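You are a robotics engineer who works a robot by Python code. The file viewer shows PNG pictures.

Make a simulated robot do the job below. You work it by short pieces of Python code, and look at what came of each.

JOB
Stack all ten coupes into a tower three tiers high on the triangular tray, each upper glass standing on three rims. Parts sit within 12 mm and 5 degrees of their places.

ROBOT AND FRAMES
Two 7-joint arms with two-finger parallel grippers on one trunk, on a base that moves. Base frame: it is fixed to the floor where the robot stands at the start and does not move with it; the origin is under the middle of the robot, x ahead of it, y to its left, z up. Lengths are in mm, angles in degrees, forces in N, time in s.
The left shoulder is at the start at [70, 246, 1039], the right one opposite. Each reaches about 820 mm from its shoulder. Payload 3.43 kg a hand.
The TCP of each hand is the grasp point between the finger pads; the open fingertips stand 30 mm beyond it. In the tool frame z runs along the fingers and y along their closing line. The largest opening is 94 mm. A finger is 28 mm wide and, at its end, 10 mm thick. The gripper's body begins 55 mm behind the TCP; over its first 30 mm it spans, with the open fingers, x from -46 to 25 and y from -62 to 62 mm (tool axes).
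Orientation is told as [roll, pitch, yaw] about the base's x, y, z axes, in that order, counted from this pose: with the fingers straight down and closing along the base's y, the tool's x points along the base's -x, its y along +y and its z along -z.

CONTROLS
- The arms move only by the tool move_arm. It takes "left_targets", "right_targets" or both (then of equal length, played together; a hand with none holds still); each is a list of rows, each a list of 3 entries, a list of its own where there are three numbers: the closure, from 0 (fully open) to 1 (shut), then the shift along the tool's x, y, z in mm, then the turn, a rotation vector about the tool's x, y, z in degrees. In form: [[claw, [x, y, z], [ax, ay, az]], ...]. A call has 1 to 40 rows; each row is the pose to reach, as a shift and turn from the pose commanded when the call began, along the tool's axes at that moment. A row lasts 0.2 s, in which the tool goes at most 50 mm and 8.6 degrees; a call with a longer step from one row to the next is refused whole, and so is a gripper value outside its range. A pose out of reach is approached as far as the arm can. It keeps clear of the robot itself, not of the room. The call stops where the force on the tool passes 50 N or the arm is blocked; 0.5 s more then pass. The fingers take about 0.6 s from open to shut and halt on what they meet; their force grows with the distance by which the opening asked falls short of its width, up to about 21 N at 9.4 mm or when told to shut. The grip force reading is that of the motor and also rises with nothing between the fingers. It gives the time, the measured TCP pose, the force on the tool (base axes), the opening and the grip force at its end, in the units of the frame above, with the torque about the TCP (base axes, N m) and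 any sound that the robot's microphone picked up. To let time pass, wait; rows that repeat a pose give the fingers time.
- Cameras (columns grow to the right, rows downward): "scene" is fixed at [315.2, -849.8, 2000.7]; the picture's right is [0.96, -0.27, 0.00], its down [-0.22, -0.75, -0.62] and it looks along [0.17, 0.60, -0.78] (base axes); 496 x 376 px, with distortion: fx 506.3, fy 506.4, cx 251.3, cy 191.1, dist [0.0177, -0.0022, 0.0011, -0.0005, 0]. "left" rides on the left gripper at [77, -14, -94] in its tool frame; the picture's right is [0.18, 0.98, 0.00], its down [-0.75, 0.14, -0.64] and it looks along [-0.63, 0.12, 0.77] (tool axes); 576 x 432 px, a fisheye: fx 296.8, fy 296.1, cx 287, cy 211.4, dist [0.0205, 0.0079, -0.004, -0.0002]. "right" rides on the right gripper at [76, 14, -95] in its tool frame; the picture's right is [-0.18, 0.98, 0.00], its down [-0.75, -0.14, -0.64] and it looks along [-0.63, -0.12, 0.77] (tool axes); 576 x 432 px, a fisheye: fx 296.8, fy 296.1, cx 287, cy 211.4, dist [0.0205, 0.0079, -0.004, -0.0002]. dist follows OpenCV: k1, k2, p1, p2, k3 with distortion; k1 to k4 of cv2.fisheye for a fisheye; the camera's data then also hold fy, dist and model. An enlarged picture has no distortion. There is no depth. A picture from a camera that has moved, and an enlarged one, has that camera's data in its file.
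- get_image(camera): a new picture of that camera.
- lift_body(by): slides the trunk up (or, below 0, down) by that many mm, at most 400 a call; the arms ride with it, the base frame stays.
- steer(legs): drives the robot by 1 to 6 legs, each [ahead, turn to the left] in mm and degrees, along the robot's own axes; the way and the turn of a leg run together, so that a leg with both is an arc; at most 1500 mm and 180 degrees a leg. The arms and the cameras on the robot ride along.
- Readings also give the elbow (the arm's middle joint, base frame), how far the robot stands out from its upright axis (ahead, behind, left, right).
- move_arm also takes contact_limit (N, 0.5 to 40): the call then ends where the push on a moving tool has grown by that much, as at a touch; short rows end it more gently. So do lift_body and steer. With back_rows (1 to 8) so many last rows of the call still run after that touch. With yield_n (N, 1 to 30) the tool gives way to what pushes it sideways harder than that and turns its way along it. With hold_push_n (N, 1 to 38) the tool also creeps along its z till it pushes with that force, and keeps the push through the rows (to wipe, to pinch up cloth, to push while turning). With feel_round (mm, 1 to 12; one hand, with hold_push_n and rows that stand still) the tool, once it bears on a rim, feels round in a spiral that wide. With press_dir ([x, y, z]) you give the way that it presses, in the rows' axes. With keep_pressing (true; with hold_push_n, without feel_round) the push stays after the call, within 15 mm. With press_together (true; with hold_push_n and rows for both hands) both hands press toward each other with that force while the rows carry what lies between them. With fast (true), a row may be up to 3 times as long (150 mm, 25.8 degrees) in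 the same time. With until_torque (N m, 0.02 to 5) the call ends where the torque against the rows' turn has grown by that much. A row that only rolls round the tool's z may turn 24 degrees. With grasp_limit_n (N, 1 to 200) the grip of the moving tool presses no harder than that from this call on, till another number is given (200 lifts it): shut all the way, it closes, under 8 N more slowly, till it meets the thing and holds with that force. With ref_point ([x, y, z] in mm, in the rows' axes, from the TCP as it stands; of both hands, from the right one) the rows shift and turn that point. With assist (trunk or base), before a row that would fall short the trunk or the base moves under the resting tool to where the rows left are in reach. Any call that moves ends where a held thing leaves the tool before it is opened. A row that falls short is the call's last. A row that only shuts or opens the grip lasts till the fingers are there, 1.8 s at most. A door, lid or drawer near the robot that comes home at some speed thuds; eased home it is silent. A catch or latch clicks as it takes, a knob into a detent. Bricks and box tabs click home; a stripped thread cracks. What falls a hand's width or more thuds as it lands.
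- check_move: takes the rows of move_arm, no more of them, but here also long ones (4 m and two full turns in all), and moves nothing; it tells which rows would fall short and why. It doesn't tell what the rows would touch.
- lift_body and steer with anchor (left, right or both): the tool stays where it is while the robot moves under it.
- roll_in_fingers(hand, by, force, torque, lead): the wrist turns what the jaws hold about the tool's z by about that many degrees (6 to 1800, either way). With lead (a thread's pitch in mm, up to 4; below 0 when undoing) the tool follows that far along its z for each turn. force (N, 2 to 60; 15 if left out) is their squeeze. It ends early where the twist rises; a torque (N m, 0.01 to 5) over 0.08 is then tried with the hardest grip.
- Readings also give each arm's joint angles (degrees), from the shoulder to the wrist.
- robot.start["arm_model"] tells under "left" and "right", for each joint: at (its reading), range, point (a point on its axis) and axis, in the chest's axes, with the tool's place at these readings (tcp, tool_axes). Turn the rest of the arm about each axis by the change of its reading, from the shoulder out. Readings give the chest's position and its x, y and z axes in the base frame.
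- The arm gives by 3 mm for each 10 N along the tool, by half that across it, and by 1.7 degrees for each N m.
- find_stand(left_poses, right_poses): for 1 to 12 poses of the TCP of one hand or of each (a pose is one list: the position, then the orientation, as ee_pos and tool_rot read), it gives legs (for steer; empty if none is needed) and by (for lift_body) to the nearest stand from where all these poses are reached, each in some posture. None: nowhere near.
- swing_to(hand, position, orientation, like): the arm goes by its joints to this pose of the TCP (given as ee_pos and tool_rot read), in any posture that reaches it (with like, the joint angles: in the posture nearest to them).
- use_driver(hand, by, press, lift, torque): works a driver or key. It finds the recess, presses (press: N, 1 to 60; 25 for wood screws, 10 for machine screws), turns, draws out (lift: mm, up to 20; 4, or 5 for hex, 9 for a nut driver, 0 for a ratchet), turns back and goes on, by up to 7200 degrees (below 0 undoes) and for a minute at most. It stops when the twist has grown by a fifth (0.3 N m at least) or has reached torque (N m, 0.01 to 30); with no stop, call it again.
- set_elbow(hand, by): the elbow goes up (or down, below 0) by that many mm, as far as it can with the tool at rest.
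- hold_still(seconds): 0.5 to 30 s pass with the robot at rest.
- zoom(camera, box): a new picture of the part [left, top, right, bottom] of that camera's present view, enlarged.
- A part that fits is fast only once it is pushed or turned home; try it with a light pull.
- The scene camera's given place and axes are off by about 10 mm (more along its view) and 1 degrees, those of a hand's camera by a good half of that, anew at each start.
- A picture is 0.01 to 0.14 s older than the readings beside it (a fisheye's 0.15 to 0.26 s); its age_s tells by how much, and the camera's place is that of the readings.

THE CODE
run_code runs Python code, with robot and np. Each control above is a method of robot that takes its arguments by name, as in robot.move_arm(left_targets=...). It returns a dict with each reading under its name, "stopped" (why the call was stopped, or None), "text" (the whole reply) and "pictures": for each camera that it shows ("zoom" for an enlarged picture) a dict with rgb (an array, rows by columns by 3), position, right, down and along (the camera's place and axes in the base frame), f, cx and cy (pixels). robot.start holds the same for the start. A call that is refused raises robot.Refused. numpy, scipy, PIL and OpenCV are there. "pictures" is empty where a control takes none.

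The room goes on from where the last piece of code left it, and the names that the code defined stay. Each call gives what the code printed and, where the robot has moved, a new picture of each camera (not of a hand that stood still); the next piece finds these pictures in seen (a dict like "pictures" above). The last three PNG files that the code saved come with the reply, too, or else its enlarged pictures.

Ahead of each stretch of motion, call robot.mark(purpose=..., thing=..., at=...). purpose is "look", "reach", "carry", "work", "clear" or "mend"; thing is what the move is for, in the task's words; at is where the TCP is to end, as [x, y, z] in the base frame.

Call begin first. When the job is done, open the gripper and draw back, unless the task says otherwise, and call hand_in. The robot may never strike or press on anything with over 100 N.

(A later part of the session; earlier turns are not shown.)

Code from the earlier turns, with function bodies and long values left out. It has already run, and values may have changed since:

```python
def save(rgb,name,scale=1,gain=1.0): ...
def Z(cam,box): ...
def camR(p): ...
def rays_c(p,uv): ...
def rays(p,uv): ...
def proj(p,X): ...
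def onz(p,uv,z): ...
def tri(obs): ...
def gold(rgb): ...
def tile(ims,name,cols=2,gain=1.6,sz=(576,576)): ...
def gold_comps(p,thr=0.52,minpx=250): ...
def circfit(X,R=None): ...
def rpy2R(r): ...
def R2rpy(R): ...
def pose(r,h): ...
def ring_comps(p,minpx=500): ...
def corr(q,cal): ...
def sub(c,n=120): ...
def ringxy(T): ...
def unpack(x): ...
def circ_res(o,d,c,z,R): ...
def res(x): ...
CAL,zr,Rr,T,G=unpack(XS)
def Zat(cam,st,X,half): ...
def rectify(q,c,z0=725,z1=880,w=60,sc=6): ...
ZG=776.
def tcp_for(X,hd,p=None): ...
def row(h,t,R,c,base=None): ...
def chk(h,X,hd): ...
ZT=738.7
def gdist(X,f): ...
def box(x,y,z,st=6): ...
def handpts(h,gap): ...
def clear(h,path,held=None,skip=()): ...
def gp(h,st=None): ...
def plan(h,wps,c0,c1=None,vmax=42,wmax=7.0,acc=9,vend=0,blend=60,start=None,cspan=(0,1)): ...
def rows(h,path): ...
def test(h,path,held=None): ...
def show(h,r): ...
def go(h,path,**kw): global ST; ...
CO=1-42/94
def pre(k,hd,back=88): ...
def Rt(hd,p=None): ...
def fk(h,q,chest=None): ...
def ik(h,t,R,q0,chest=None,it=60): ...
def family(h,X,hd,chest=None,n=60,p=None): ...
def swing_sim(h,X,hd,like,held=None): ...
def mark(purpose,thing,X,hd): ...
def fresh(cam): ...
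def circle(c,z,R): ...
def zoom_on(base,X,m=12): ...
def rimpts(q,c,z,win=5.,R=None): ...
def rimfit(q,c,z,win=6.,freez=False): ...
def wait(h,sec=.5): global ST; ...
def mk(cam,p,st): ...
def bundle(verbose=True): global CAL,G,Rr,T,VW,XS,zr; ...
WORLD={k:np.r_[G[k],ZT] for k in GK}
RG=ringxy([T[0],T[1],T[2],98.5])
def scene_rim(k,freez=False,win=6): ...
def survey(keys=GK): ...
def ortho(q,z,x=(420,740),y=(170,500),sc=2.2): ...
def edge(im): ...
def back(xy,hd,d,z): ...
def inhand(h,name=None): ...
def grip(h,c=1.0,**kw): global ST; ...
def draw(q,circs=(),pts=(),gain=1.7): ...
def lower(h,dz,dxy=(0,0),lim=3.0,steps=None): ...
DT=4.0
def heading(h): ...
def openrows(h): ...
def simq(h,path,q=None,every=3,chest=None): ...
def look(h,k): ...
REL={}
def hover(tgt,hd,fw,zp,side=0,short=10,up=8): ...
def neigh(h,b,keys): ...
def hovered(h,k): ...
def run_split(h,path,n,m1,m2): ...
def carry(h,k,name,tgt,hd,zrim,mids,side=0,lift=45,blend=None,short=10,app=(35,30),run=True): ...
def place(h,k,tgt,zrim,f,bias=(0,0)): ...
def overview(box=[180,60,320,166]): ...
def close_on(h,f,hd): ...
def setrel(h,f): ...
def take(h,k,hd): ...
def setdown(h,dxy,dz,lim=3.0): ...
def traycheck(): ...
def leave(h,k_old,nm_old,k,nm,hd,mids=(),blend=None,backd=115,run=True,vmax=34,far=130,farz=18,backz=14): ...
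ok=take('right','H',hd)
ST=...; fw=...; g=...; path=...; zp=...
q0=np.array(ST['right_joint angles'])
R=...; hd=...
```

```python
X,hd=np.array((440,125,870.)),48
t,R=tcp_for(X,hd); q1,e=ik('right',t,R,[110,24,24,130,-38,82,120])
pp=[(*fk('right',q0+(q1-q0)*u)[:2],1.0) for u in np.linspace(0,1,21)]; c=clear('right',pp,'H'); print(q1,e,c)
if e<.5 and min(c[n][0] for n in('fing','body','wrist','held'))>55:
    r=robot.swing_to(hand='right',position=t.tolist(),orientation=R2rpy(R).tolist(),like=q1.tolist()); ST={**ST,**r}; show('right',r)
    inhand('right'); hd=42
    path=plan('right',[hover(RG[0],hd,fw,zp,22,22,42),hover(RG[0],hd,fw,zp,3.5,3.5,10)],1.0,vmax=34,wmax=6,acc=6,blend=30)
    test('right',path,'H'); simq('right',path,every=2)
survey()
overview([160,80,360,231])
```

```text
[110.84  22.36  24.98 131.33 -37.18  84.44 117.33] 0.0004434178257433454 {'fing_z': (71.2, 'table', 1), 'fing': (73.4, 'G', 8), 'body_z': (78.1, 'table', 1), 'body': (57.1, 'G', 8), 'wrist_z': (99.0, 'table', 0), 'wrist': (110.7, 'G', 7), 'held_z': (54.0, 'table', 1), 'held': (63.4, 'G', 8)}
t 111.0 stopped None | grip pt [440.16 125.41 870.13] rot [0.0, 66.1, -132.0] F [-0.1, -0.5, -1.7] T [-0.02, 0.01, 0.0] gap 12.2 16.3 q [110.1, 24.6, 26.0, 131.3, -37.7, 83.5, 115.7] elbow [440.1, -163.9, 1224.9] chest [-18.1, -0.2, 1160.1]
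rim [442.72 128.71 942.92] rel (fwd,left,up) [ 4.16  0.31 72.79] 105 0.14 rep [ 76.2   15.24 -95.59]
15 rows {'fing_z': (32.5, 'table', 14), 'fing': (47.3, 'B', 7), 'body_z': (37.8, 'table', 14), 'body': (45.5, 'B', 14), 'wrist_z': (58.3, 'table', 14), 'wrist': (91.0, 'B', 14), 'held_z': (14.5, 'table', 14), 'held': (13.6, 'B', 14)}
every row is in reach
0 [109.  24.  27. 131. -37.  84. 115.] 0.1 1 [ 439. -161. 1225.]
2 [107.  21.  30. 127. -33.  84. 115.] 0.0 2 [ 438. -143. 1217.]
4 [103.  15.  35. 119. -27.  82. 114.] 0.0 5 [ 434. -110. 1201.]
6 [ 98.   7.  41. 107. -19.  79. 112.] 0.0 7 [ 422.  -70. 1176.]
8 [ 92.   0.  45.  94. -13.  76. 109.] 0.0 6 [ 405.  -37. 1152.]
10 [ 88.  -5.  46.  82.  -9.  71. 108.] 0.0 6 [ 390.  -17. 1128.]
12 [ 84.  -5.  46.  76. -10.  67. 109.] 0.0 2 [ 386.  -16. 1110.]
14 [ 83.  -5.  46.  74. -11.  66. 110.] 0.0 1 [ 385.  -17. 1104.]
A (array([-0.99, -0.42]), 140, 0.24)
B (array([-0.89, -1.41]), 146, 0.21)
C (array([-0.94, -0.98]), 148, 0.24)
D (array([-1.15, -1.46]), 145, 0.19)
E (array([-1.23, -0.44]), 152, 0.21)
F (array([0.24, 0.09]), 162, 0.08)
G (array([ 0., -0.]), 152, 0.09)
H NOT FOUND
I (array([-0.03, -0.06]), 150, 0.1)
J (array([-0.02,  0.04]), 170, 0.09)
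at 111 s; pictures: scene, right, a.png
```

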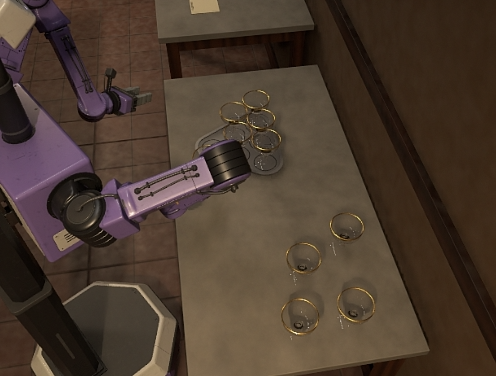

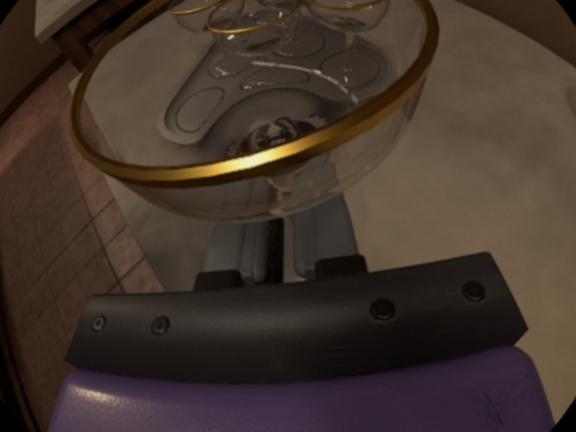

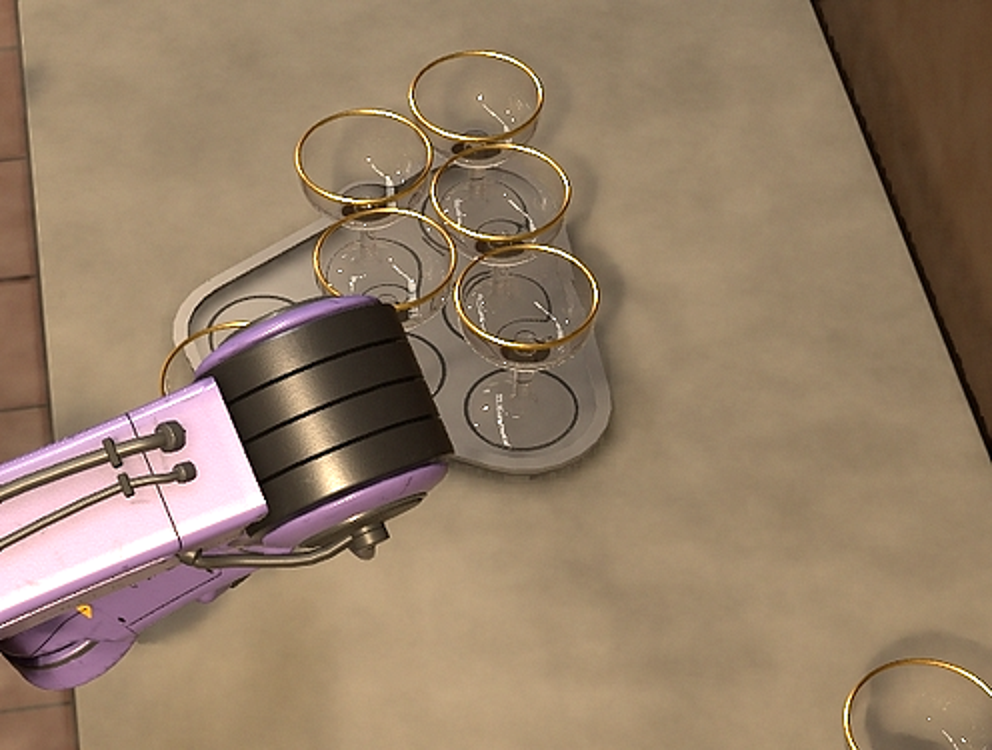

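```python
path=plan('right',[hover(RG[0],hd,fw,zp,32,28,46),hover(RG[0],hd,fw,zp,3.5,3.5,11)],1.0,vmax=30,wmax=6,acc=6,blend=30)
def leftview(keys):
    b=fresh('left')
    for k in keys:
        z=WORLD[k][2]+zr-ZT; q=zoom_on(b,circle(WORLD[k],z,48)); f=rimfit(q,WORLD[k][:2],z,4,freez=True); print('left cam',k,f and (f[0],f[0]-np.r_[WORLD[k][:2],z],len(f[1]),round(f[2],2)))
if test('right',path,'H'):
    go('right',path); print(RG[0],zr+DT); out=hovered('right','H'); leftview('HBC')
overview([160,80,360,231])
```

```text
15 rows {'fing_z': (33.5, 'table', 14), 'fing': (47.2, 'B', 14), 'body_z': (38.8, 'table', 14), 'body': (45.3, 'B', 14), 'wrist_z': (59.3, 'table', 14), 'wrist': (91.0, 'B', 14), 'held_z': (15.5, 'table', 14), 'held': (14.1, 'B', 14)}
every row is in reach
t 114.4 stopped None | grip pt [478.49 349.46 789.98] rot [0.4, 65.9, -137.5] F [0.2, 0.1, -2.1] T [0.01, 0.02, -0.01] gap 12.2 16.2 q [82.5, -4.8, 46.3, 74.4, -10.9, 65.9, 109.2] elbow [386.7, -19.5, 1101.9] chest [-18.1, -0.0, 1160.5]
   ["right joints allow a turn about the tool's z of: [130.0, -300.0]"]
[486.37 351.1 ] 853.1631210619481
rim [481.49 352.89 862.77] rel (fwd,left,up) [ 4.52  0.54 72.79] 101 0.16 rep [ 75.57  13.92 -96.19]
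scene (array([481.23, 349.33, 862.77]), 112)
left cam H (array([478.11, 349.79, 864.23]), array([-3.38, -3.11,  1.46]), 145, 0.26)
left cam B (array([566.16, 293.87, 852.65]), array([-1.06, -0.96, -0.51]), 132, 0.26)
left cam C (array([573.19, 392.86, 853.33]), array([-2.33, -0.12,  0.16]), 139, 0.3)
at 114 s; pictures: scene, right, a.png
```

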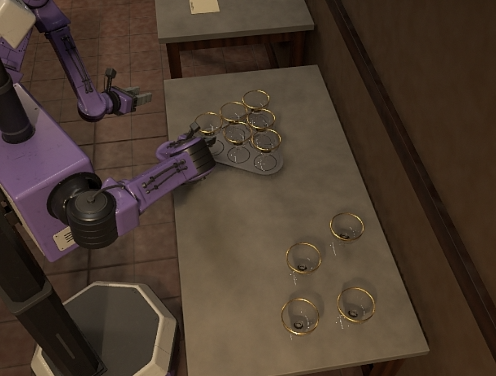

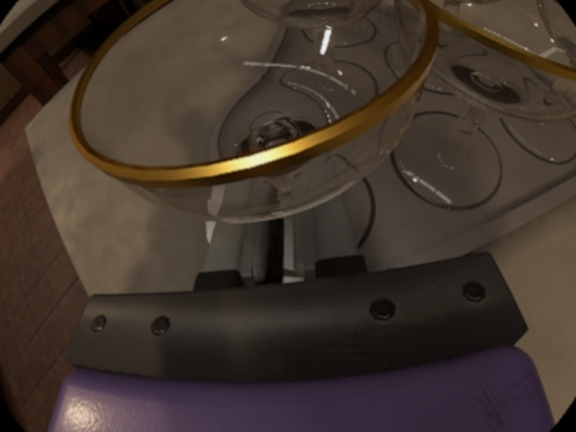

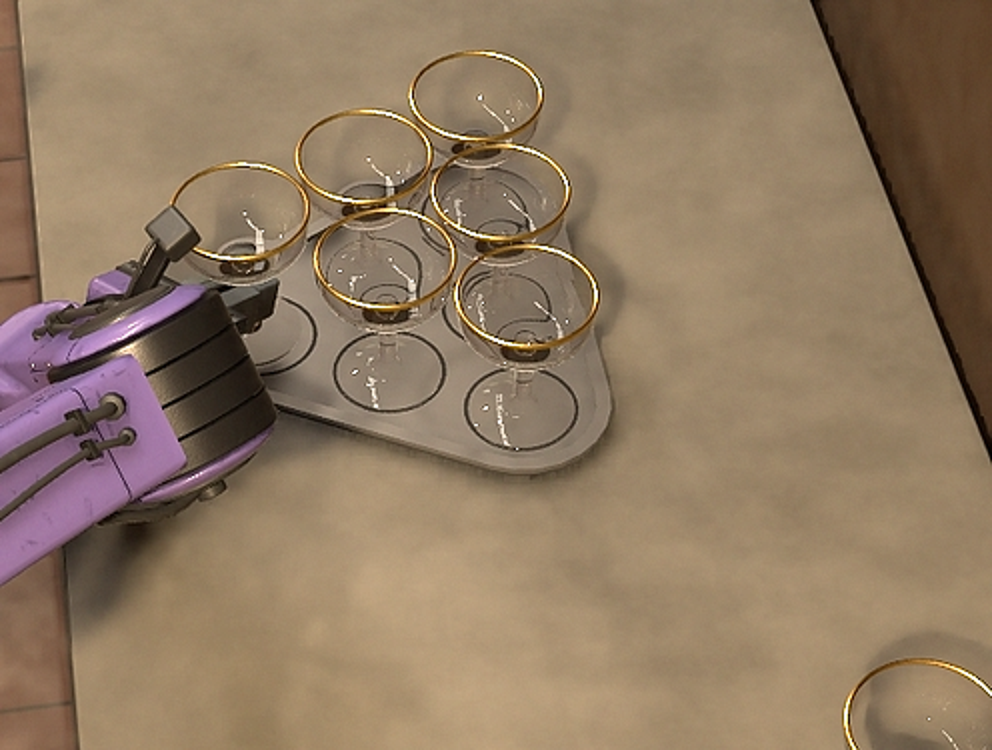

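```python
ok=place('right','H',RG[0],zr+DT,out[1],(0.1,2.2)); leftview('HBC')
def leavepath(h,k,hd,mids=(),blend=None,backd=115,vmax=36,far=130,farz=18,backz=14):
    g,R=gp(h); h0=heading(h); pg=back(WORLD[k],hd,88,ZG+10)
    path=plan(h,[back(g,h0,backd,g[2]+backz)]+[(np.array(p,float),Rt(a)) for p,a in mids]+([back(WORLD[k],hd,far,ZG+farz)] if far else [])+[pg],CO,vmax=vmax,wmax=6,acc=6,blend=blend or [55]+[100]*len(mids)+[40])
    full=path+plan(h,[back(WORLD[k],hd,0,ZG)],CO,start=pg); ok=test(h,full); print(clear(h,path[4:])); simq(h,full); return path,ok
hd=-25; path,ok2=leavepath('right','G',hd,far=0,backd=150,blend=[80])
overview([160,80,360,231])
```

```text
t 117.0 stopped stopped in row 11 (right hand): the force on the tool changed by as much as was asked; the commanded pose now lies on the row's line, as far along as the tool got | grip pt [481.91 348.35 780.61] rot [0.2, 66.0, -137.8] F [1.0, -0.5, 0.1] T [0.05, -0.05, -0.03] gap 12.2 16.6 q [80.7, -5.1, 46.0, 71.9, -11.9, 64.6, 110.2] elbow [383.1, -18.5, 1089.8] chest [-18.6, -0.3, 1160.4]
   ["right joints allow a turn about the tool's z of: [130.0, -300.0]", "stopped in row 11 (right hand): the force on the tool changed by as much as was asked; the commanded pose now lies on the row's line, as far along as the tool got"]
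rim [484.88 351.47 853.52] rel (fwd,left,up) [ 4.29  0.32 72.92] 107 0.18 rep [ 76.89  14.29 -94.74]
H (array([-0.74, -2.2 ]), 121, 0.23)
placed ok True
left cam H (array([484.77, 349.57, 853.37]), array([-1.6 , -1.53,  0.21]), 156, 0.2)
left cam B (array([565.32, 293.98, 853.26]), array([-1.89, -0.85,  0.09]), 137, 0.25)
left cam C (array([573.53, 392.81, 853.39]), array([-1.99, -0.16,  0.22]), 140, 0.23)
35 rows {'fing_z': (18.0, 'table', 34), 'fing': (9.4, 'G', 34), 'body_z': (23.3, 'table', 34), 'body': (9.8, 'G', 34), 'wrist_z': (43.9, 'table', 34), 'wrist': (33.9, 'G', 34)}
every row is in reach
{'fing_z': (28.0, 'table', 22), 'fing': (39.0, 'H', 0), 'body_z': (33.3, 'table', 23), 'body': (88.4, 'H', 0), 'wrist_z': (53.9, 'table', 23), 'wrist': (114.1, 'H', 0)}
0 [ 81.  -5.  46.  73. -12.  66. 110.] 0.0 1 [ 383.  -19. 1095.]
3 [ 84.  -3.  44.  85. -16.  76. 110.] 0.0 5 [ 392.  -25. 1111.]
6 [ 89.  -3.  39. 104. -22.  96. 110.] 0.0 8 [ 398.  -28. 1133.]
9 [ 91.   1.  34. 113. -23. 110. 112.] 0.0 3 [ 408.  -44. 1143.]
12 [ 93.   6.  30. 117. -23. 117. 116.] 0.0 2 [ 421.  -70. 1148.]
15 [ 94.  13.  27. 119. -22. 120. 119.] 0.0 3 [ 435. -105. 1152.]
18 [ 95.  22.  23. 120. -20. 120. 123.] 0.0 3 [ 444. -152. 1157.]
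21 [ 96.  31.  21. 119. -17. 117. 125.] 0.0 3 [ 446. -199. 1161.]
24 [ 97.  37.  20. 117. -15. 114. 126.] 0.0 2 [ 444. -228. 1163.]
27 [ 98.  39.  20. 116. -14. 113. 126.] 0.0 0 [ 442. -238. 1164.]
30 [ 98.  43.  20. 111. -14. 105. 126.] 0.0 4 [ 438. -259. 1163.]
33 [ 97.  47.  21. 104. -12.  96. 126.] 0.0 2 [ 433. -275. 1159.]
34 [ 97.  47.  22. 104. -12.  96. 126.] 0.0 1 [ 433. -276. 1159.]
at 117 s; pictures: scene, right, a.png
```

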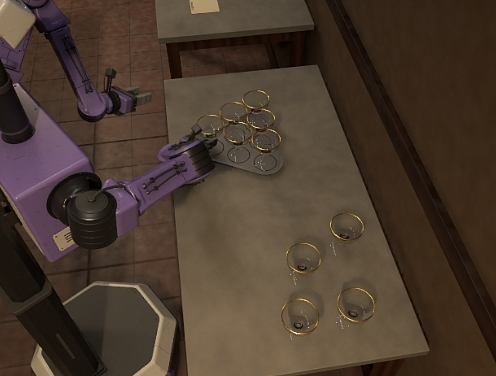

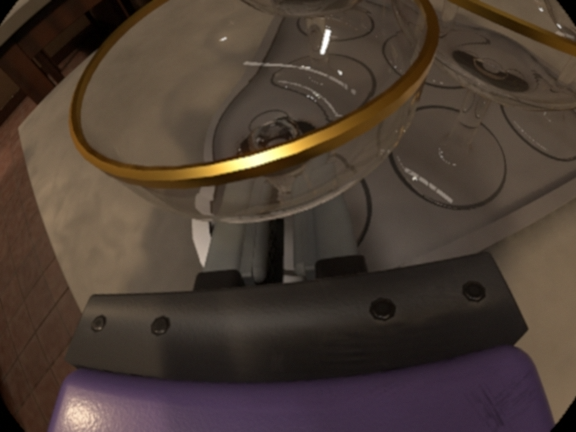

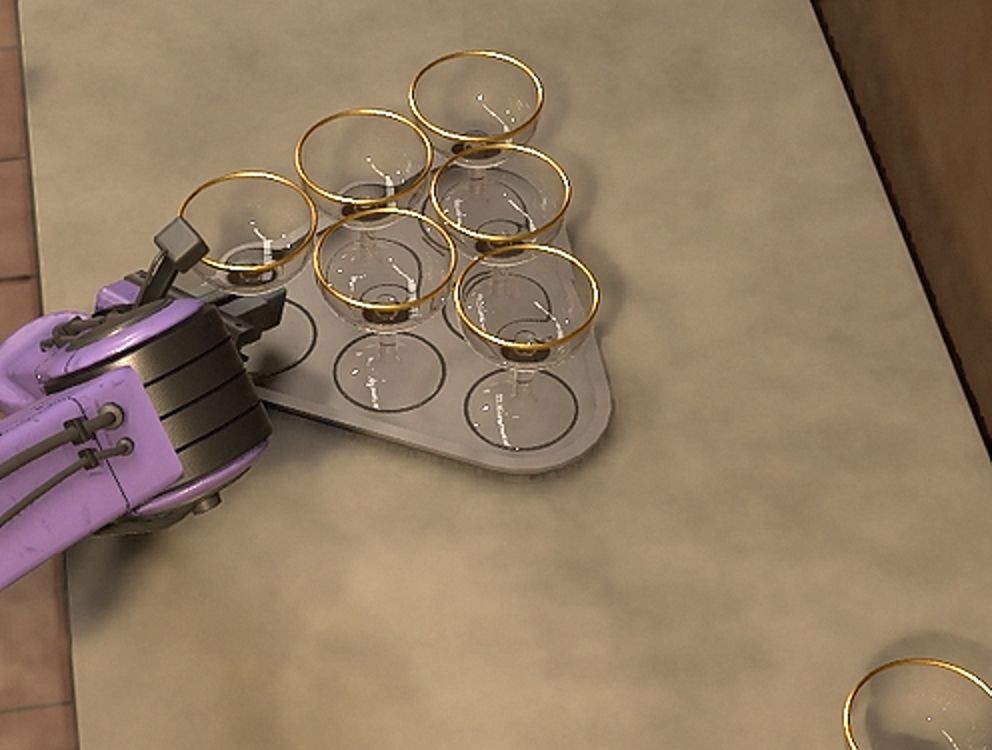

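```python
hd=-15; path,ok2=leavepath('right','G',hd,far=0,backd=135,blend=[65],vmax=40)
def depart(h,path,nm_old,k,nm,hd):
    g,R=gp(h); mark('clear',nm_old,g,heading(h)); grip(h,CO)
    mark('reach',nm,[*WORLD[k][:2],ZG],hd); go(h,path); print(back(WORLD[k],hd,88,ZG+10)[0])
if ok and ok2: depart('right',path,'sixth coupe','G','seventh coupe',hd)
survey(); overview([160,80,360,231])
```

```text
33 rows {'fing_z': (18.0, 'table', 32), 'fing': (9.4, 'G', 32), 'body_z': (23.3, 'table', 32), 'body': (9.8, 'G', 32), 'wrist_z': (43.9, 'table', 32), 'wrist': (33.9, 'G', 32)}
every row is in reach
{'fing_z': (28.0, 'table', 20), 'fing': (40.3, 'H', 0), 'body_z': (33.3, 'table', 21), 'body': (90.7, 'H', 0), 'wrist_z': (53.9, 'table', 21), 'wrist': (116.5, 'H', 0)}
0 [ 81.  -5.  46.  73. -12.  66. 110.] 0.0 1 [ 383.  -19. 1095.]
3 [ 84.  -3.  44.  85. -16.  76. 110.] 0.0 5 [ 392.  -26. 1112.]
6 [ 90.  -2.  38. 105. -22.  96. 110.] 0.0 8 [ 400.  -32. 1135.]
9 [ 92.   4.  33. 114. -24. 109. 114.] 0.0 3 [ 416.  -58. 1147.]
12 [ 94.  10.  26. 120. -26. 115. 118.] 0.0 2 [ 430.  -92. 1155.]
15 [ 96.  19.  20. 123. -27. 117. 123.] 0.0 3 [ 442. -138. 1162.]
18 [ 98.  29.  15. 123. -26. 115. 127.] 0.0 3 [ 447. -189. 1169.]
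21 [100.  36.  12. 122. -25. 111. 130.] 0.0 2 [ 444. -226. 1174.]
24 [101.  39.  10. 121. -24. 109. 131.] 0.1 1 [ 441. -244. 1177.]
27 [102.  41.  10. 118. -23. 105. 131.] 0.0 3 [ 439. -254. 1178.]
30 [102.  45.  12. 109. -20.  92. 132.] 0.0 3 [ 434. -273. 1175.]
32 [101.  46.  12. 107. -19.  89. 132.] 0.0 1 [ 433. -275. 1173.]
t 117.6 stopped None | grip pt [481.81 348.45 780.31] rot [0.2, 66.0, -137.8] F [0.0, -1.1, -0.3] T [0.05, -0.02, 0.01] gap 42.1 0.1 q [80.7, -5.1, 46.0, 71.9, -11.9, 64.7, 110.2] elbow [379.1, -18.6, 1093.7] chest [-18.4, -0.1, 1160.5]
   ['left_mean force: [-0.12, -0.05, -0.03]', 'right_mean force: [-0.24, -0.49, -0.02]', "right joints allow a turn about the tool's z of: [130.0, -300.0]"]
t 123.2 stopped None | grip pt [ 544.34 -183.45  786.84] rot [-0.5, 65.7, 164.7] F [0.5, 0.2, 0.4] T [0.04, 0.0, -0.01] gap 42.1 0.0 q [102.2, 39.9, 9.7, 120.9, -23.7, 108.0, 131.2] elbow [439.3, -245.4, 1181.0] chest [-18.3, -0.3, 1159.7]
   ["right joints allow a turn about the tool's z of: [70.0, -360.0]"]
[ 544.89 -183.13  786.  ]
A (array([-0.98, -0.45]), 135, 0.24)
B (array([-0.9 , -1.48]), 157, 0.23)
C (array([-0.94, -0.97]), 149, 0.24)
D (array([-1.15, -1.47]), 143, 0.18)
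E (array([-1.2 , -0.42]), 147, 0.22)
F (array([0.24, 0.09]), 162, 0.08)
G (array([-0.,  0.]), 150, 0.1)
H (array([-0.74, -2.5 ]), 141, 0.24)
I (array([-0.02, -0.06]), 147, 0.1)
J (array([-0.02,  0.03]), 169, 0.09)
at 123 s; pictures: scene, right, a.png
```

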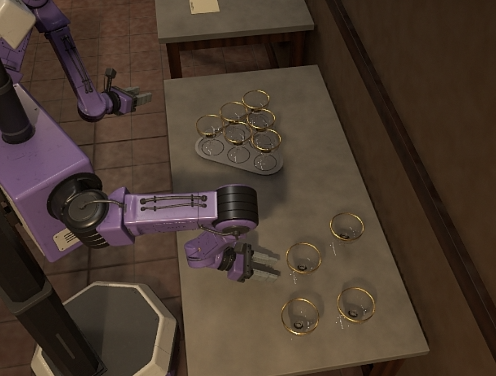

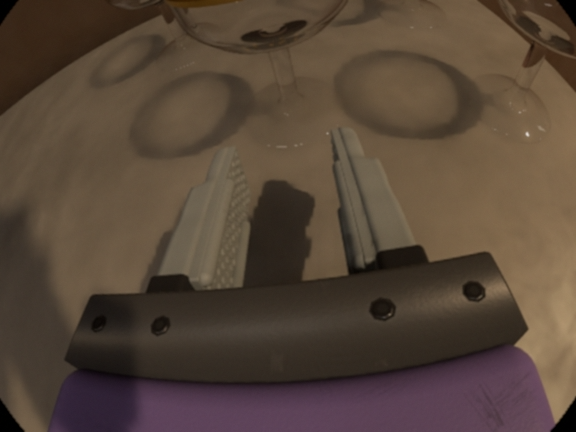

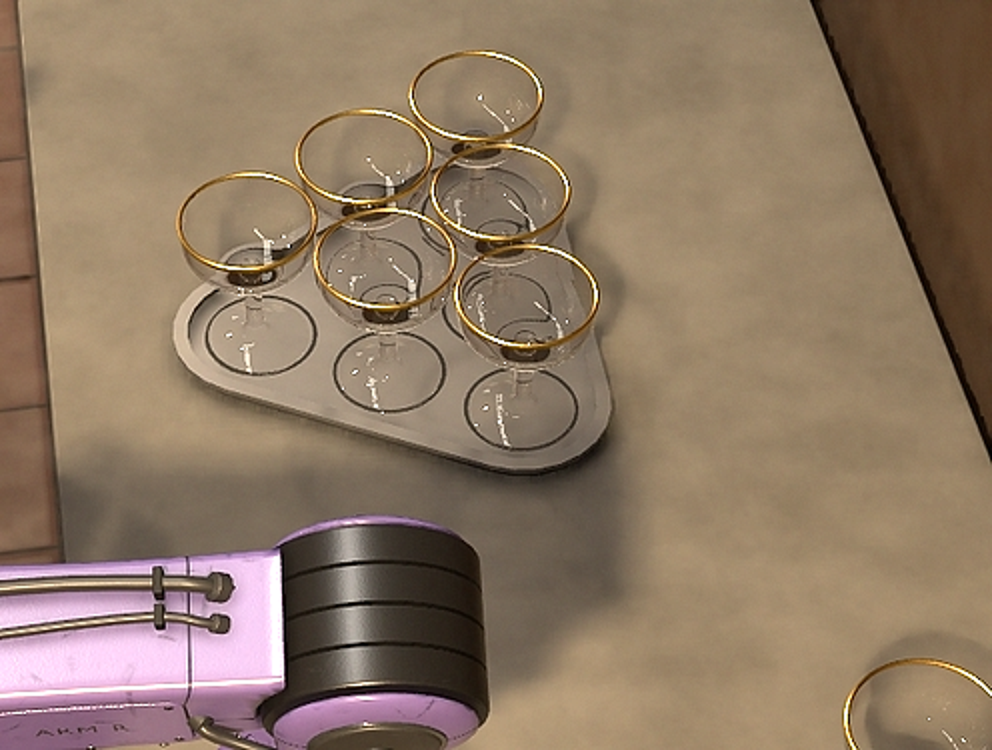

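```python
HG=112.3
T2={'a':RG[[3,4,5]].mean(0),'b':RG[[1,2,3]].mean(0),'c':RG[[0,1,5]].mean(0)}; print(T2)
def carry2(h,k,name,tgt,hd,zrim,mids,off=(0,0),far=(0,0),lift=60,high=45,up=8,run=True,blend=None):
    g,R=gp(h); fw,u=REL[h]; zp=zrim-u; e,Re=back(tgt,hd,fw,zp)
    wps=[(g+[0,0,lift],R)]+[(np.array(p,float),Rt(a)) for p,a in mids]+[(e+np.r_[far,high],Re),(e+np.r_[off,up],Re)]
    path=plan(h,wps,1.0,vmax=38,wmax=6,acc=6,blend=blend or [40]+[130]*len(mids)+[30])
    if test(h,path,k) and run:
        c=clear(h,path[:-3],k); print('before last rows',c)
        if min(c[n][0] for n in('fing','body','wrist','held'))<13: print('TOO CLOSE'); return None
        mark('carry',name,[*tgt,zp],hd); r=go(h,path); print('target',tgt,zrim); return hovered(h,k)
if take('right','G',hd):
    out=carry2('right','G','seventh coupe',T2['a'],46,zr+DT+HG,[((610,40,945),18)])
    if out: leftview('GCD')
overview([160,50,340,186])
```

```text
{'a': array([632.19, 388.18]), 'b': array([623.88, 290.03]), 'c': array([543.03, 346.3 ])}
9 rows {'fing_z': (18.0, 'table', 8), 'fing': (10.5, 'G', 8), 'body_z': (23.3, 'table', 8), 'body': (12.2, 'G', 8), 'wrist_z': (43.9, 'table', 8), 'wrist': (36.4, 'G', 8)}
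every row is in reach
t 125.3 stopped None | grip pt [ 629.46 -203.88  775.15] rot [0.9, 66.2, 165.7] F [0.7, 0.3, -0.1] T [0.0, 0.04, 0.02] gap 42.1 0.0 q [101.3, 45.8, 12.6, 106.6, -19.3, 90.1, 131.9] elbow [431.2, -273.6, 1171.0] chest [-18.2, -0.3, 1159.7]
   ["right joints allow a turn about the tool's z of: [60.0, -360.0]"]
rim [ 632.54 -205.39  849.27] rel (fwd,left,up) [ 3.37 -0.65 74.12] 104 0.14 rep [ 75.3   14.29 -94.96]
t 126.4 stopped None | grip pt [ 629.76 -203.95  775.45] rot [0.7, 66.2, 165.6] F [-0.7, 0.0, 0.1] T [0.02, 0.0, 0.0] gap 11.8 9.9 q [101.3, 45.9, 12.6, 106.6, -19.2, 90.0, 131.9] elbow [431.2, -273.6, 1171.0] chest [-18.3, -0.4, 1159.7]
   ['left_mean force: [0.14, -0.08, -0.07]', 'right_mean force: [0.11, -0.25, 0.14]', "right joints allow a turn about the tool's z of: [60.0, -360.0]"]
rim [ 631.85 -203.95  849.78] rel (fwd,left,up) [ 2.01  0.54 74.33] 106 0.14 rep [ 75.22  14.16 -94.92]
at 126 s; pictures: scene, right, a.png
```

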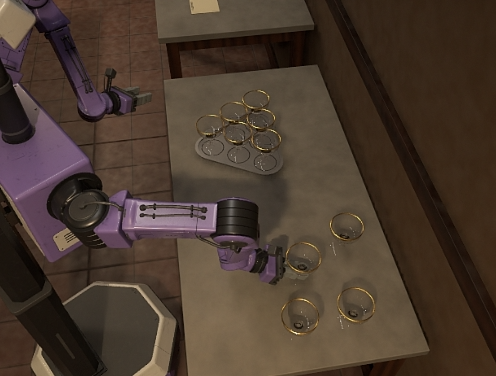

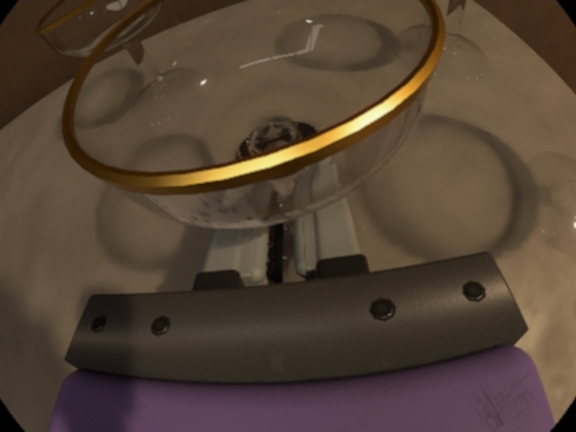

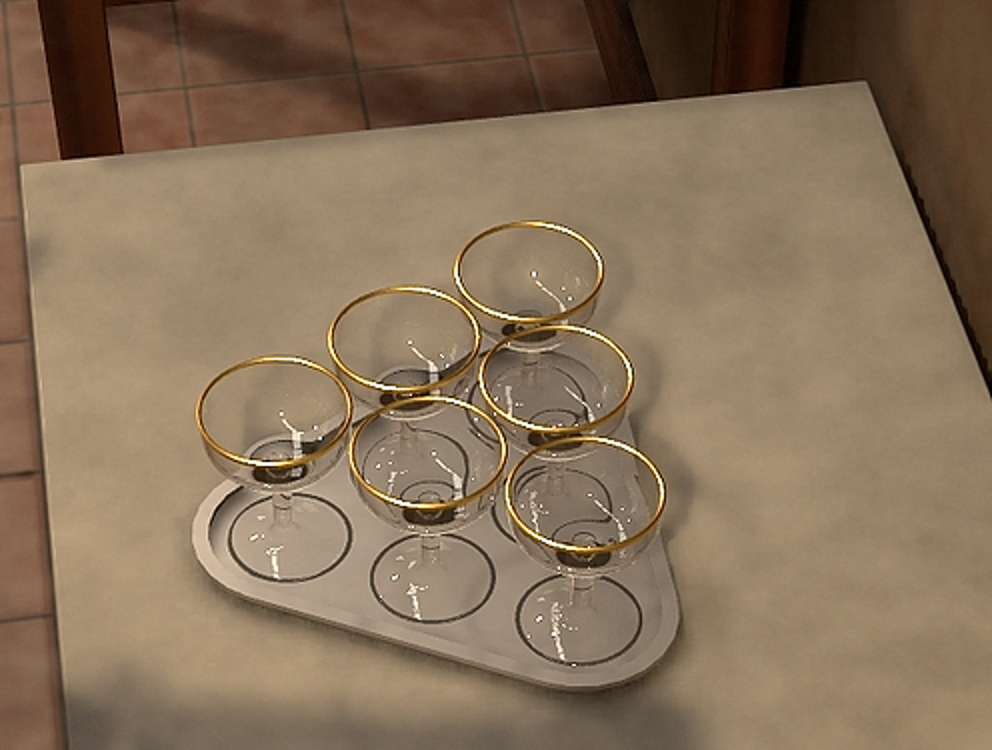

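```python
grip('right',1.0,grasp_limit_n=16); out=None
if setrel('right',inhand('right')[1]):
    out=carry2('right','G','seventh coupe',T2['a'],46,zr+DT+HG,[((610,40,945),18)])
    if out: leftview('GCD')
overview([160,50,340,186])
```

```text
t 126.9 stopped None | grip pt [ 629.27 -203.84  775.35] rot [0.4, 66.2, 165.3] F [1.1, -0.5, -0.1] T [0.05, 0.0, -0.05] gap 11.6 15.7 q [101.3, 45.9, 12.6, 106.7, -19.4, 90.2, 132.0] elbow [431.2, -273.6, 1171.0] chest [-18.2, -0.4, 1159.7]
   ['left_mean force: [-0.33, -0.06, -0.2]', 'right_mean force: [-0.04, -0.23, 0.21]', "right joints allow a turn about the tool's z of: [60.0, -360.0]"]
rim [ 631.27 -204.01  849.76] rel (fwd,left,up) [ 1.98  0.36 74.4 ] 106 0.14 rep [ 75.75  15.9  -95.03]
29 rows {'fing_z': (21.2, 'table', 0), 'fing': (24.5, 'A', 28), 'body_z': (26.1, 'table', 0), 'body': (30.0, 'B', 28), 'wrist_z': (46.6, 'table', 0), 'wrist': (50.5, 'B', 28), 'held_z': (3.2, 'table', 0), 'held': (6.5, 'A', 28)}
every row is in reach
before last rows {'fing_z': (21.2, 'table', 0), 'fing': (45.5, 'A', 25), 'body_z': (26.1, 'table', 0), 'body': (51.0, 'B', 25), 'wrist_z': (46.6, 'table', 0), 'wrist': (71.5, 'B', 25), 'held_z': (3.2, 'table', 0), 'held': (27.5, 'A', 25)}
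t 133.0 stopped None | grip pt [632.05 385.52 896.88] rot [-0.3, 65.9, -134.8] F [0.7, -0.1, -1.6] T [-0.03, 0.04, -0.01] gap 11.6 15.9 q [91.0, -3.7, 47.0, 51.8, 13.0, 29.3, 106.2] elbow [393.8, -21.5, 1145.8] chest [-18.0, -0.0, 1160.4]
   ["right joints allow a turn about the tool's z of: [150.0, -90.0]"]
target [632.19 388.18] 965.4631210619481
rim [633.82 387.33 971.09] rel (fwd,left,up) [ 2.53  0.01 74.2 ] 98 0.18 rep [ 77.05  14.02 -95.02]
scene (array([633.9 , 385.13, 971.09]), 123)
left cam G (array([638.52, 385.  , 972.21]), array([ 4.7 , -2.33,  1.13]), 179, 0.18)
left cam C (array([573.81, 392.92, 853.04]), array([-1.71, -0.06, -0.13]), 136, 0.26)
left cam D (array([659.21, 433.79, 854.53]), array([-5.47, -1.07,  1.36]), 115, 0.17)
at 133 s; pictures: scene, right, a.png
```

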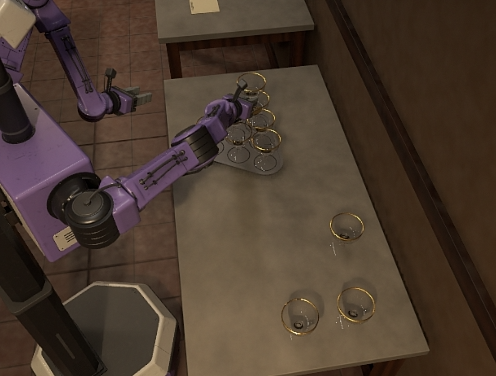

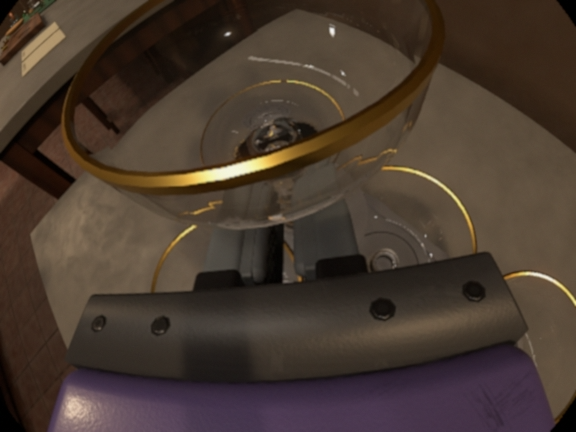

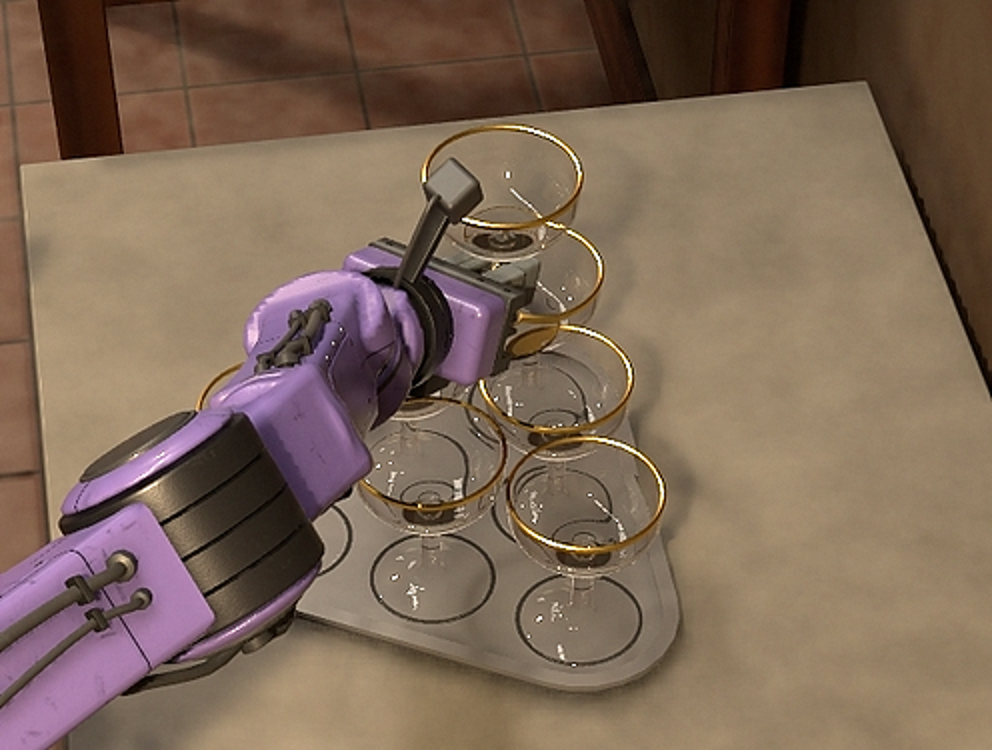

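```python
ok=place('right','G',T2['a'],zr+DT+HG,out[1],(-.6,1.0)); survey('AED')
def sideview(name='b.png'):
    b=fresh('left'); q=zoom_on(b,np.vstack([circle(T[:2],742,160),circle(T[:2],1000,110),circle(T[:2],1080,50)]),2); save(q['rgb'],name,1.8,2.0); return q
b=fresh('left'); q=zoom_on(b,np.vstack([circle(T2['a'],840,70),circle(T2['a'],970,50)]),2); save(q['rgb'],'b.png',1.8,2.0)
```

```text
t 135.8 stopped stopped in row 11 (right hand): the force on the tool changed by as much as was asked; the commanded pose now lies on the row's line, as far along as the tool got | grip pt [629.57 387.82 890.91] rot [0.1, 66.0, -134.4] F [-0.2, -0.1, 0.2] T [0.02, -0.05, -0.03] gap 11.6 16.0 q [89.8, -4.4, 47.1, 50.6, 11.7, 29.8, 106.7] elbow [390.5, -18.4, 1140.1] chest [-18.4, -0.2, 1160.4]
   ["right joints allow a turn about the tool's z of: [150.0, -330.0]", "stopped in row 11 (right hand): the force on the tool changed by as much as was asked; the commanded pose now lies on the row's line, as far along as the tool got"]
rim [631.08 389.73 964.99] rel (fwd,left,up) [ 2.42  0.26 74.08] 98 0.22 rep [ 76.82  14.73 -93.95]
G (array([-1.45, -1.15]), 130, 0.2)
placed ok True
A (array([-1.02, -0.44]), 131, 0.3)
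E (array([-1.15, -0.42]), 151, 0.26)
D (array([-1.28, -1.51]), 63, 0.23)
at 136 s; pictures: scene, right, b.png
```

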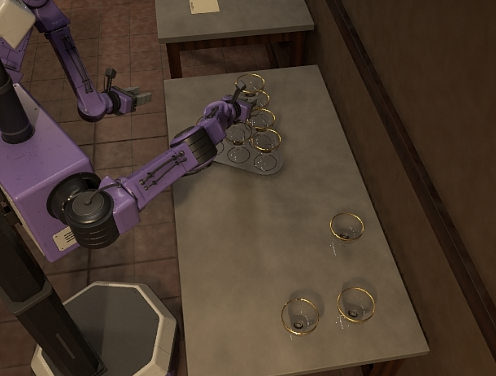

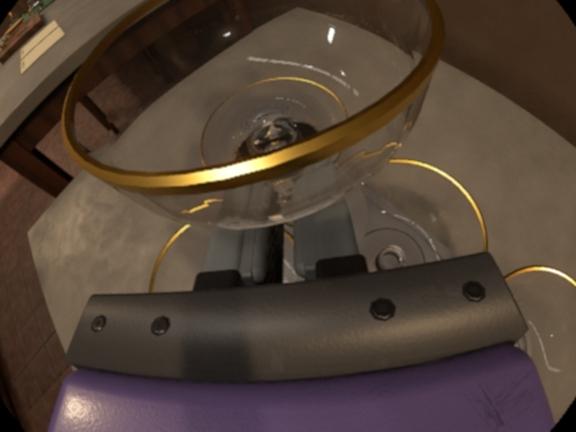

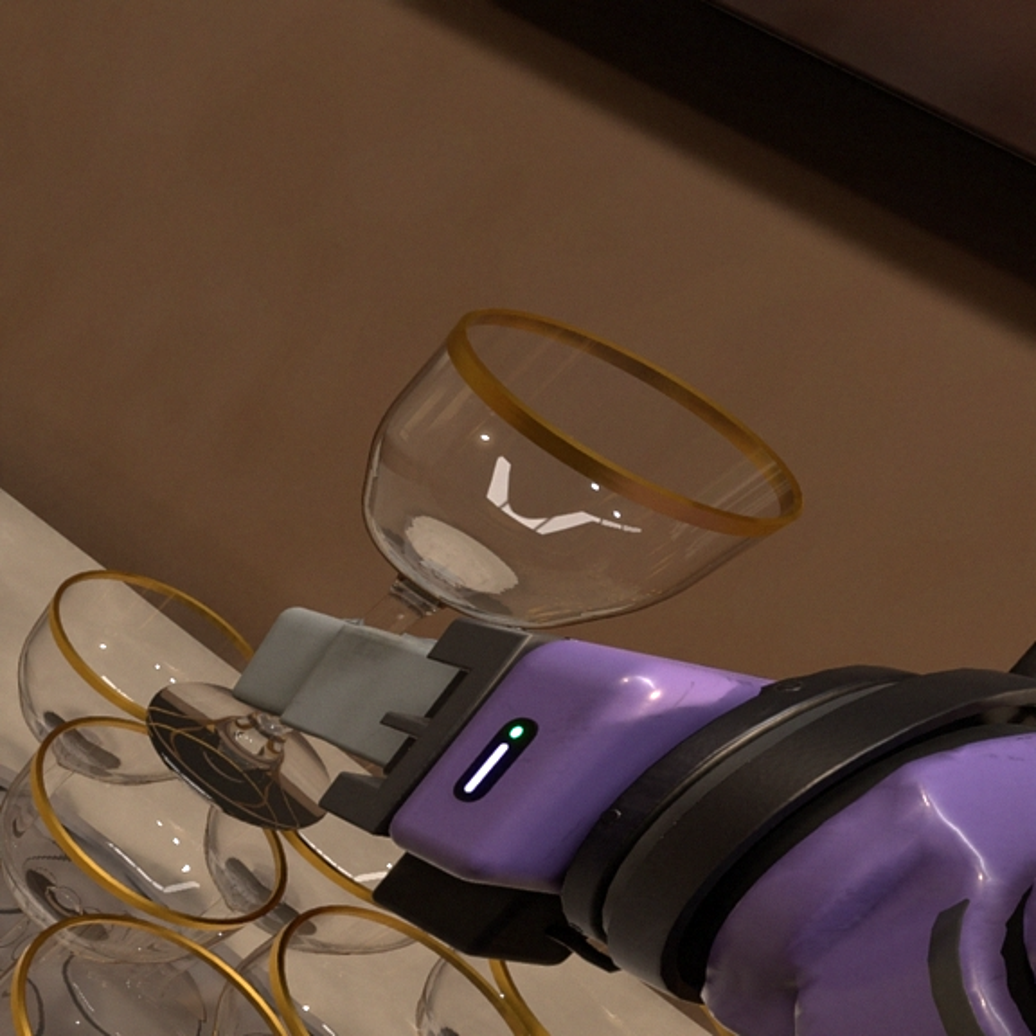

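```python
HG=112.0; WORLD['G'][2]=ZT+DT+HG
hd=3; path,ok2=leavepath('right','F',hd,mids=[((575,70,915),22)],far=135,farz=25,backd=125,backz=32,blend=[55,110,40],vmax=40)
c=clear('right',path[4:])
if ok and ok2 and min(c[n][0] for n in('fing','body','wrist'))>20: depart('right',path,'seventh coupe','F','eighth coupe',hd)
survey(); overview([160,50,340,186])
```

```text
33 rows {'fing_z': (18.0, 'table', 32), 'fing': (9.4, 'F', 32), 'body_z': (23.3, 'table', 32), 'body': (9.8, 'F', 32), 'wrist_z': (43.9, 'table', 32), 'wrist': (33.9, 'F', 32)}
every row is in reach
{'fing_z': (28.0, 'table', 21), 'fing': (29.4, 'G', 0), 'body_z': (33.3, 'table', 21), 'body': (41.0, 'B', 0), 'wrist_z': (53.9, 'table', 21), 'wrist': (73.1, 'B', 0)}
0 [ 90.  -4.  47.  52.  11.  31. 107.] 0.1 2 [ 393.  -20. 1142.]
3 [ 97.   3.  47.  72.   4.  42. 110.] 0.0 8 [ 412.  -51. 1178.]
6 [108.  14.  44. 100.  -4.  59. 111.] 0.0 9 [ 426. -103. 1227.]
9 [113.  23.  37. 113.  -9.  71. 113.] 0.0 4 [ 432. -154. 1245.]
12 [116.  32.  28. 121. -15.  79. 114.] 0.0 3 [ 432. -205. 1249.]
15 [115.  40.  19. 121. -23.  82. 119.] 0.0 3 [ 431. -249. 1232.]
18 [111.  46.  14. 115. -29.  81. 125.] 0.0 2 [ 429. -278. 1206.]
21 [106.  49.  14. 107. -30.  76. 130.] 0.0 4 [ 428. -288. 1186.]
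24 [102.  47.  17.  99. -27.  71. 133.] 0.1 2 [ 432. -279. 1173.]
27 [100.  46.  18.  94. -25.  67. 135.] 0.0 3 [ 434. -273. 1168.]
30 [ 94.  43.  23.  79. -20.  55. 139.] 0.0 4 [ 439. -253. 1148.]
32 [ 92.  41.  24.  75. -19.  52. 140.] 0.0 1 [ 440. -248. 1142.]
t 136.8 stopped None | grip pt [629.25 387.93 890.51] rot [0.0, 66.0, -133.8] F [0.2, -0.3, 0.4] T [0.02, -0.01, 0.0] gap 42.0 0.1 q [89.7, -4.2, 47.3, 50.8, 11.1, 29.4, 107.0] elbow [395.9, -18.5, 1137.5] chest [-18.3, -0.2, 1160.4]
   ['left_mean force: [0.07, -0.33, 0.19]', 'right_mean force: [-0.17, -0.13, -0.02]', "right joints allow a turn about the tool's z of: [150.0, -330.0]"]
t 142.4 stopped None | grip pt [ 688.57 -142.95  788.91] rot [0.0, 66.0, -177.1] F [-0.7, 0.0, 0.6] T [-0.01, -0.03, 0.0] gap 42.0 0.1 q [101.9, 47.5, 16.6, 99.0, -26.9, 70.5, 133.0] elbow [430.4, -280.3, 1172.7] chest [-17.6, -0.1, 1158.9]
   ["right joints allow a turn about the tool's z of: [60.0, -360.0]"]
[ 690.09 -143.    786.  ]
A (array([-0.97, -0.36]), 135, 0.31)
B (array([-0.9 , -1.48]), 156, 0.22)
C (array([-0.79, -0.99]), 117, 0.23)
D (array([-1.18, -1.37]), 85, 0.23)
E (array([-1.21, -0.43]), 149, 0.22)
F (array([0.24, 0.09]), 162, 0.08)
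G (array([-1.47, -1.  ]), 144, 0.21)
H (array([-0.75, -2.5 ]), 142, 0.23)
I (array([-0.02, -0.06]), 161, 0.1)
J (array([-0.02,  0.03]), 168, 0.09)
at 142 s; pictures: scene, right, a.png
```

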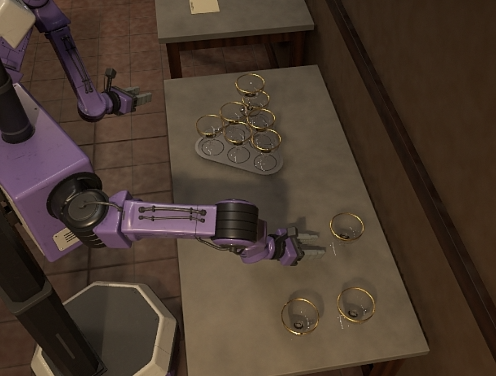

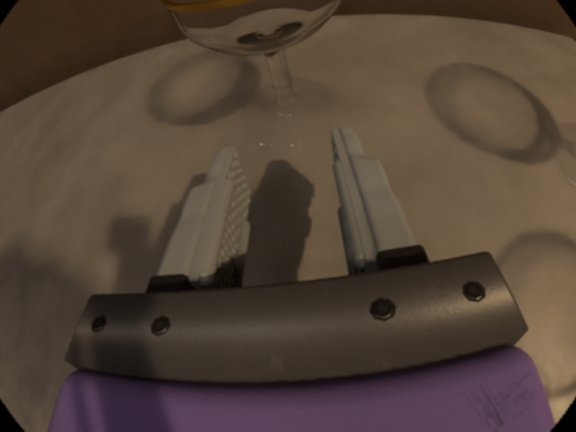

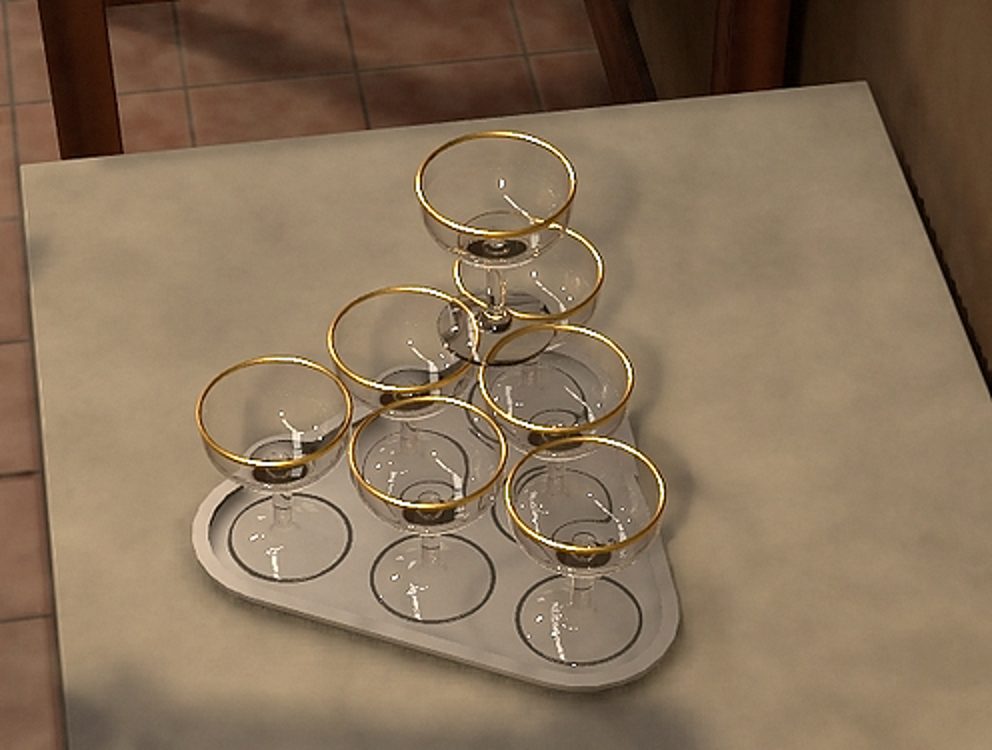

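```python
def setrel(h,f):
    g,R=gp(h); a=np.radians(heading(h)); REL[h]=((f-g)[:2]@[np.cos(a),np.sin(a)],f[2]-g[2]); return 10<ST[h+'_finger_gap']<13.2 and ST[h+'_grip_force']>8
out=None
if take('right','F',hd):
    out=carry2('right','F','eighth coupe',T2['b'],42,zr+DT+HG,[((700,30,945),20)],off=(-1,-9),far=(2,-35),up=9)
overview([160,50,340,186])
```

```text
9 rows {'fing_z': (18.0, 'table', 8), 'fing': (10.5, 'F', 8), 'body_z': (23.3, 'table', 8), 'body': (12.2, 'F', 8), 'wrist_z': (43.9, 'table', 8), 'wrist': (36.4, 'F', 8)}
every row is in reach
t 144.5 stopped None | grip pt [ 774.67 -140.55  773.91] rot [0.0, 66.0, -177.1] F [0.3, -0.3, 0.4] T [0.02, -0.02, 0.02] gap 42.0 0.1 q [91.8, 42.1, 24.2, 75.6, -19.7, 52.8, 140.0] elbow [437.1, -249.8, 1139.2] chest [-17.4, -0.1, 1158.9]
   ["right joints allow a turn about the tool's z of: [100.0, -270.0]"]
rim [ 779.89 -137.78  849.07] rel (fwd,left,up) [ 5.35  2.5  75.16] 102 0.14 rep [ 76.66  13.31 -94.82]
t 146.1 stopped None | grip pt [ 774.67 -140.55  773.61] rot [-0.1, 66.0, -177.2] F [-0.7, -0.4, 1.1] T [0.03, -0.01, 0.04] gap 12.1 15.5 q [91.7, 42.0, 24.2, 75.5, -19.6, 52.8, 140.0] elbow [437.1, -249.8, 1139.2] chest [-17.5, -0.1, 1158.9]
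   ['left_mean force: [0.05, -0.04, 0.14]', 'right_mean force: [0.04, -0.14, -0.09]', "right joints allow a turn about the tool's z of: [100.0, -270.0]"]
rim [ 778.96 -140.03  849.25] rel (fwd,left,up) [ 4.31  0.3  75.64] 101 0.14 rep [ 76.67  13.34 -94.83]
24 rows {'fing_z': (19.4, 'table', 0), 'fing': (24.0, 'E', 23), 'body_z': (24.7, 'table', 0), 'body': (30.4, 'B', 23), 'wrist_z': (45.2, 'table', 0), 'wrist': (70.3, 'B', 23), 'held_z': (1.4, 'table', 0), 'held': (6.0, 'A', 23)}
every row is in reach
before last rows {'fing_z': (19.4, 'table', 0), 'fing': (40.5, 'E', 20), 'body_z': (24.7, 'table', 0), 'body': (48.2, 'B', 20), 'wrist_z': (45.2, 'table', 0), 'wrist': (89.9, 'B', 20), 'held_z': (1.4, 'table', 0), 'held': (22.5, 'A', 20)}
t 151.4 stopped None | grip pt [620.21 279.14 898.18] rot [-0.2, 65.9, -138.3] F [-0.1, -0.3, -1.7] T [-0.01, 0.03, -0.01] gap 12.0 15.6 q [104.2, 10.0, 38.3, 83.8, -3.3, 45.5, 120.6] elbow [425.4, -85.7, 1208.8] chest [-18.0, 0.4, 1159.4]
   ["right joints allow a turn about the tool's z of: [160.0, -90.0]"]
target [623.88 290.03] 965.1631210619481
rim [623.36 282.23 973.88] rel (fwd,left,up) [ 4.41  0.19 75.69] 85 0.25 rep [ 77.92  13.   -94.27]
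scene (array([622.6 , 280.84, 973.88]), 101)
at 151 s; pictures: scene, right, a.png
```

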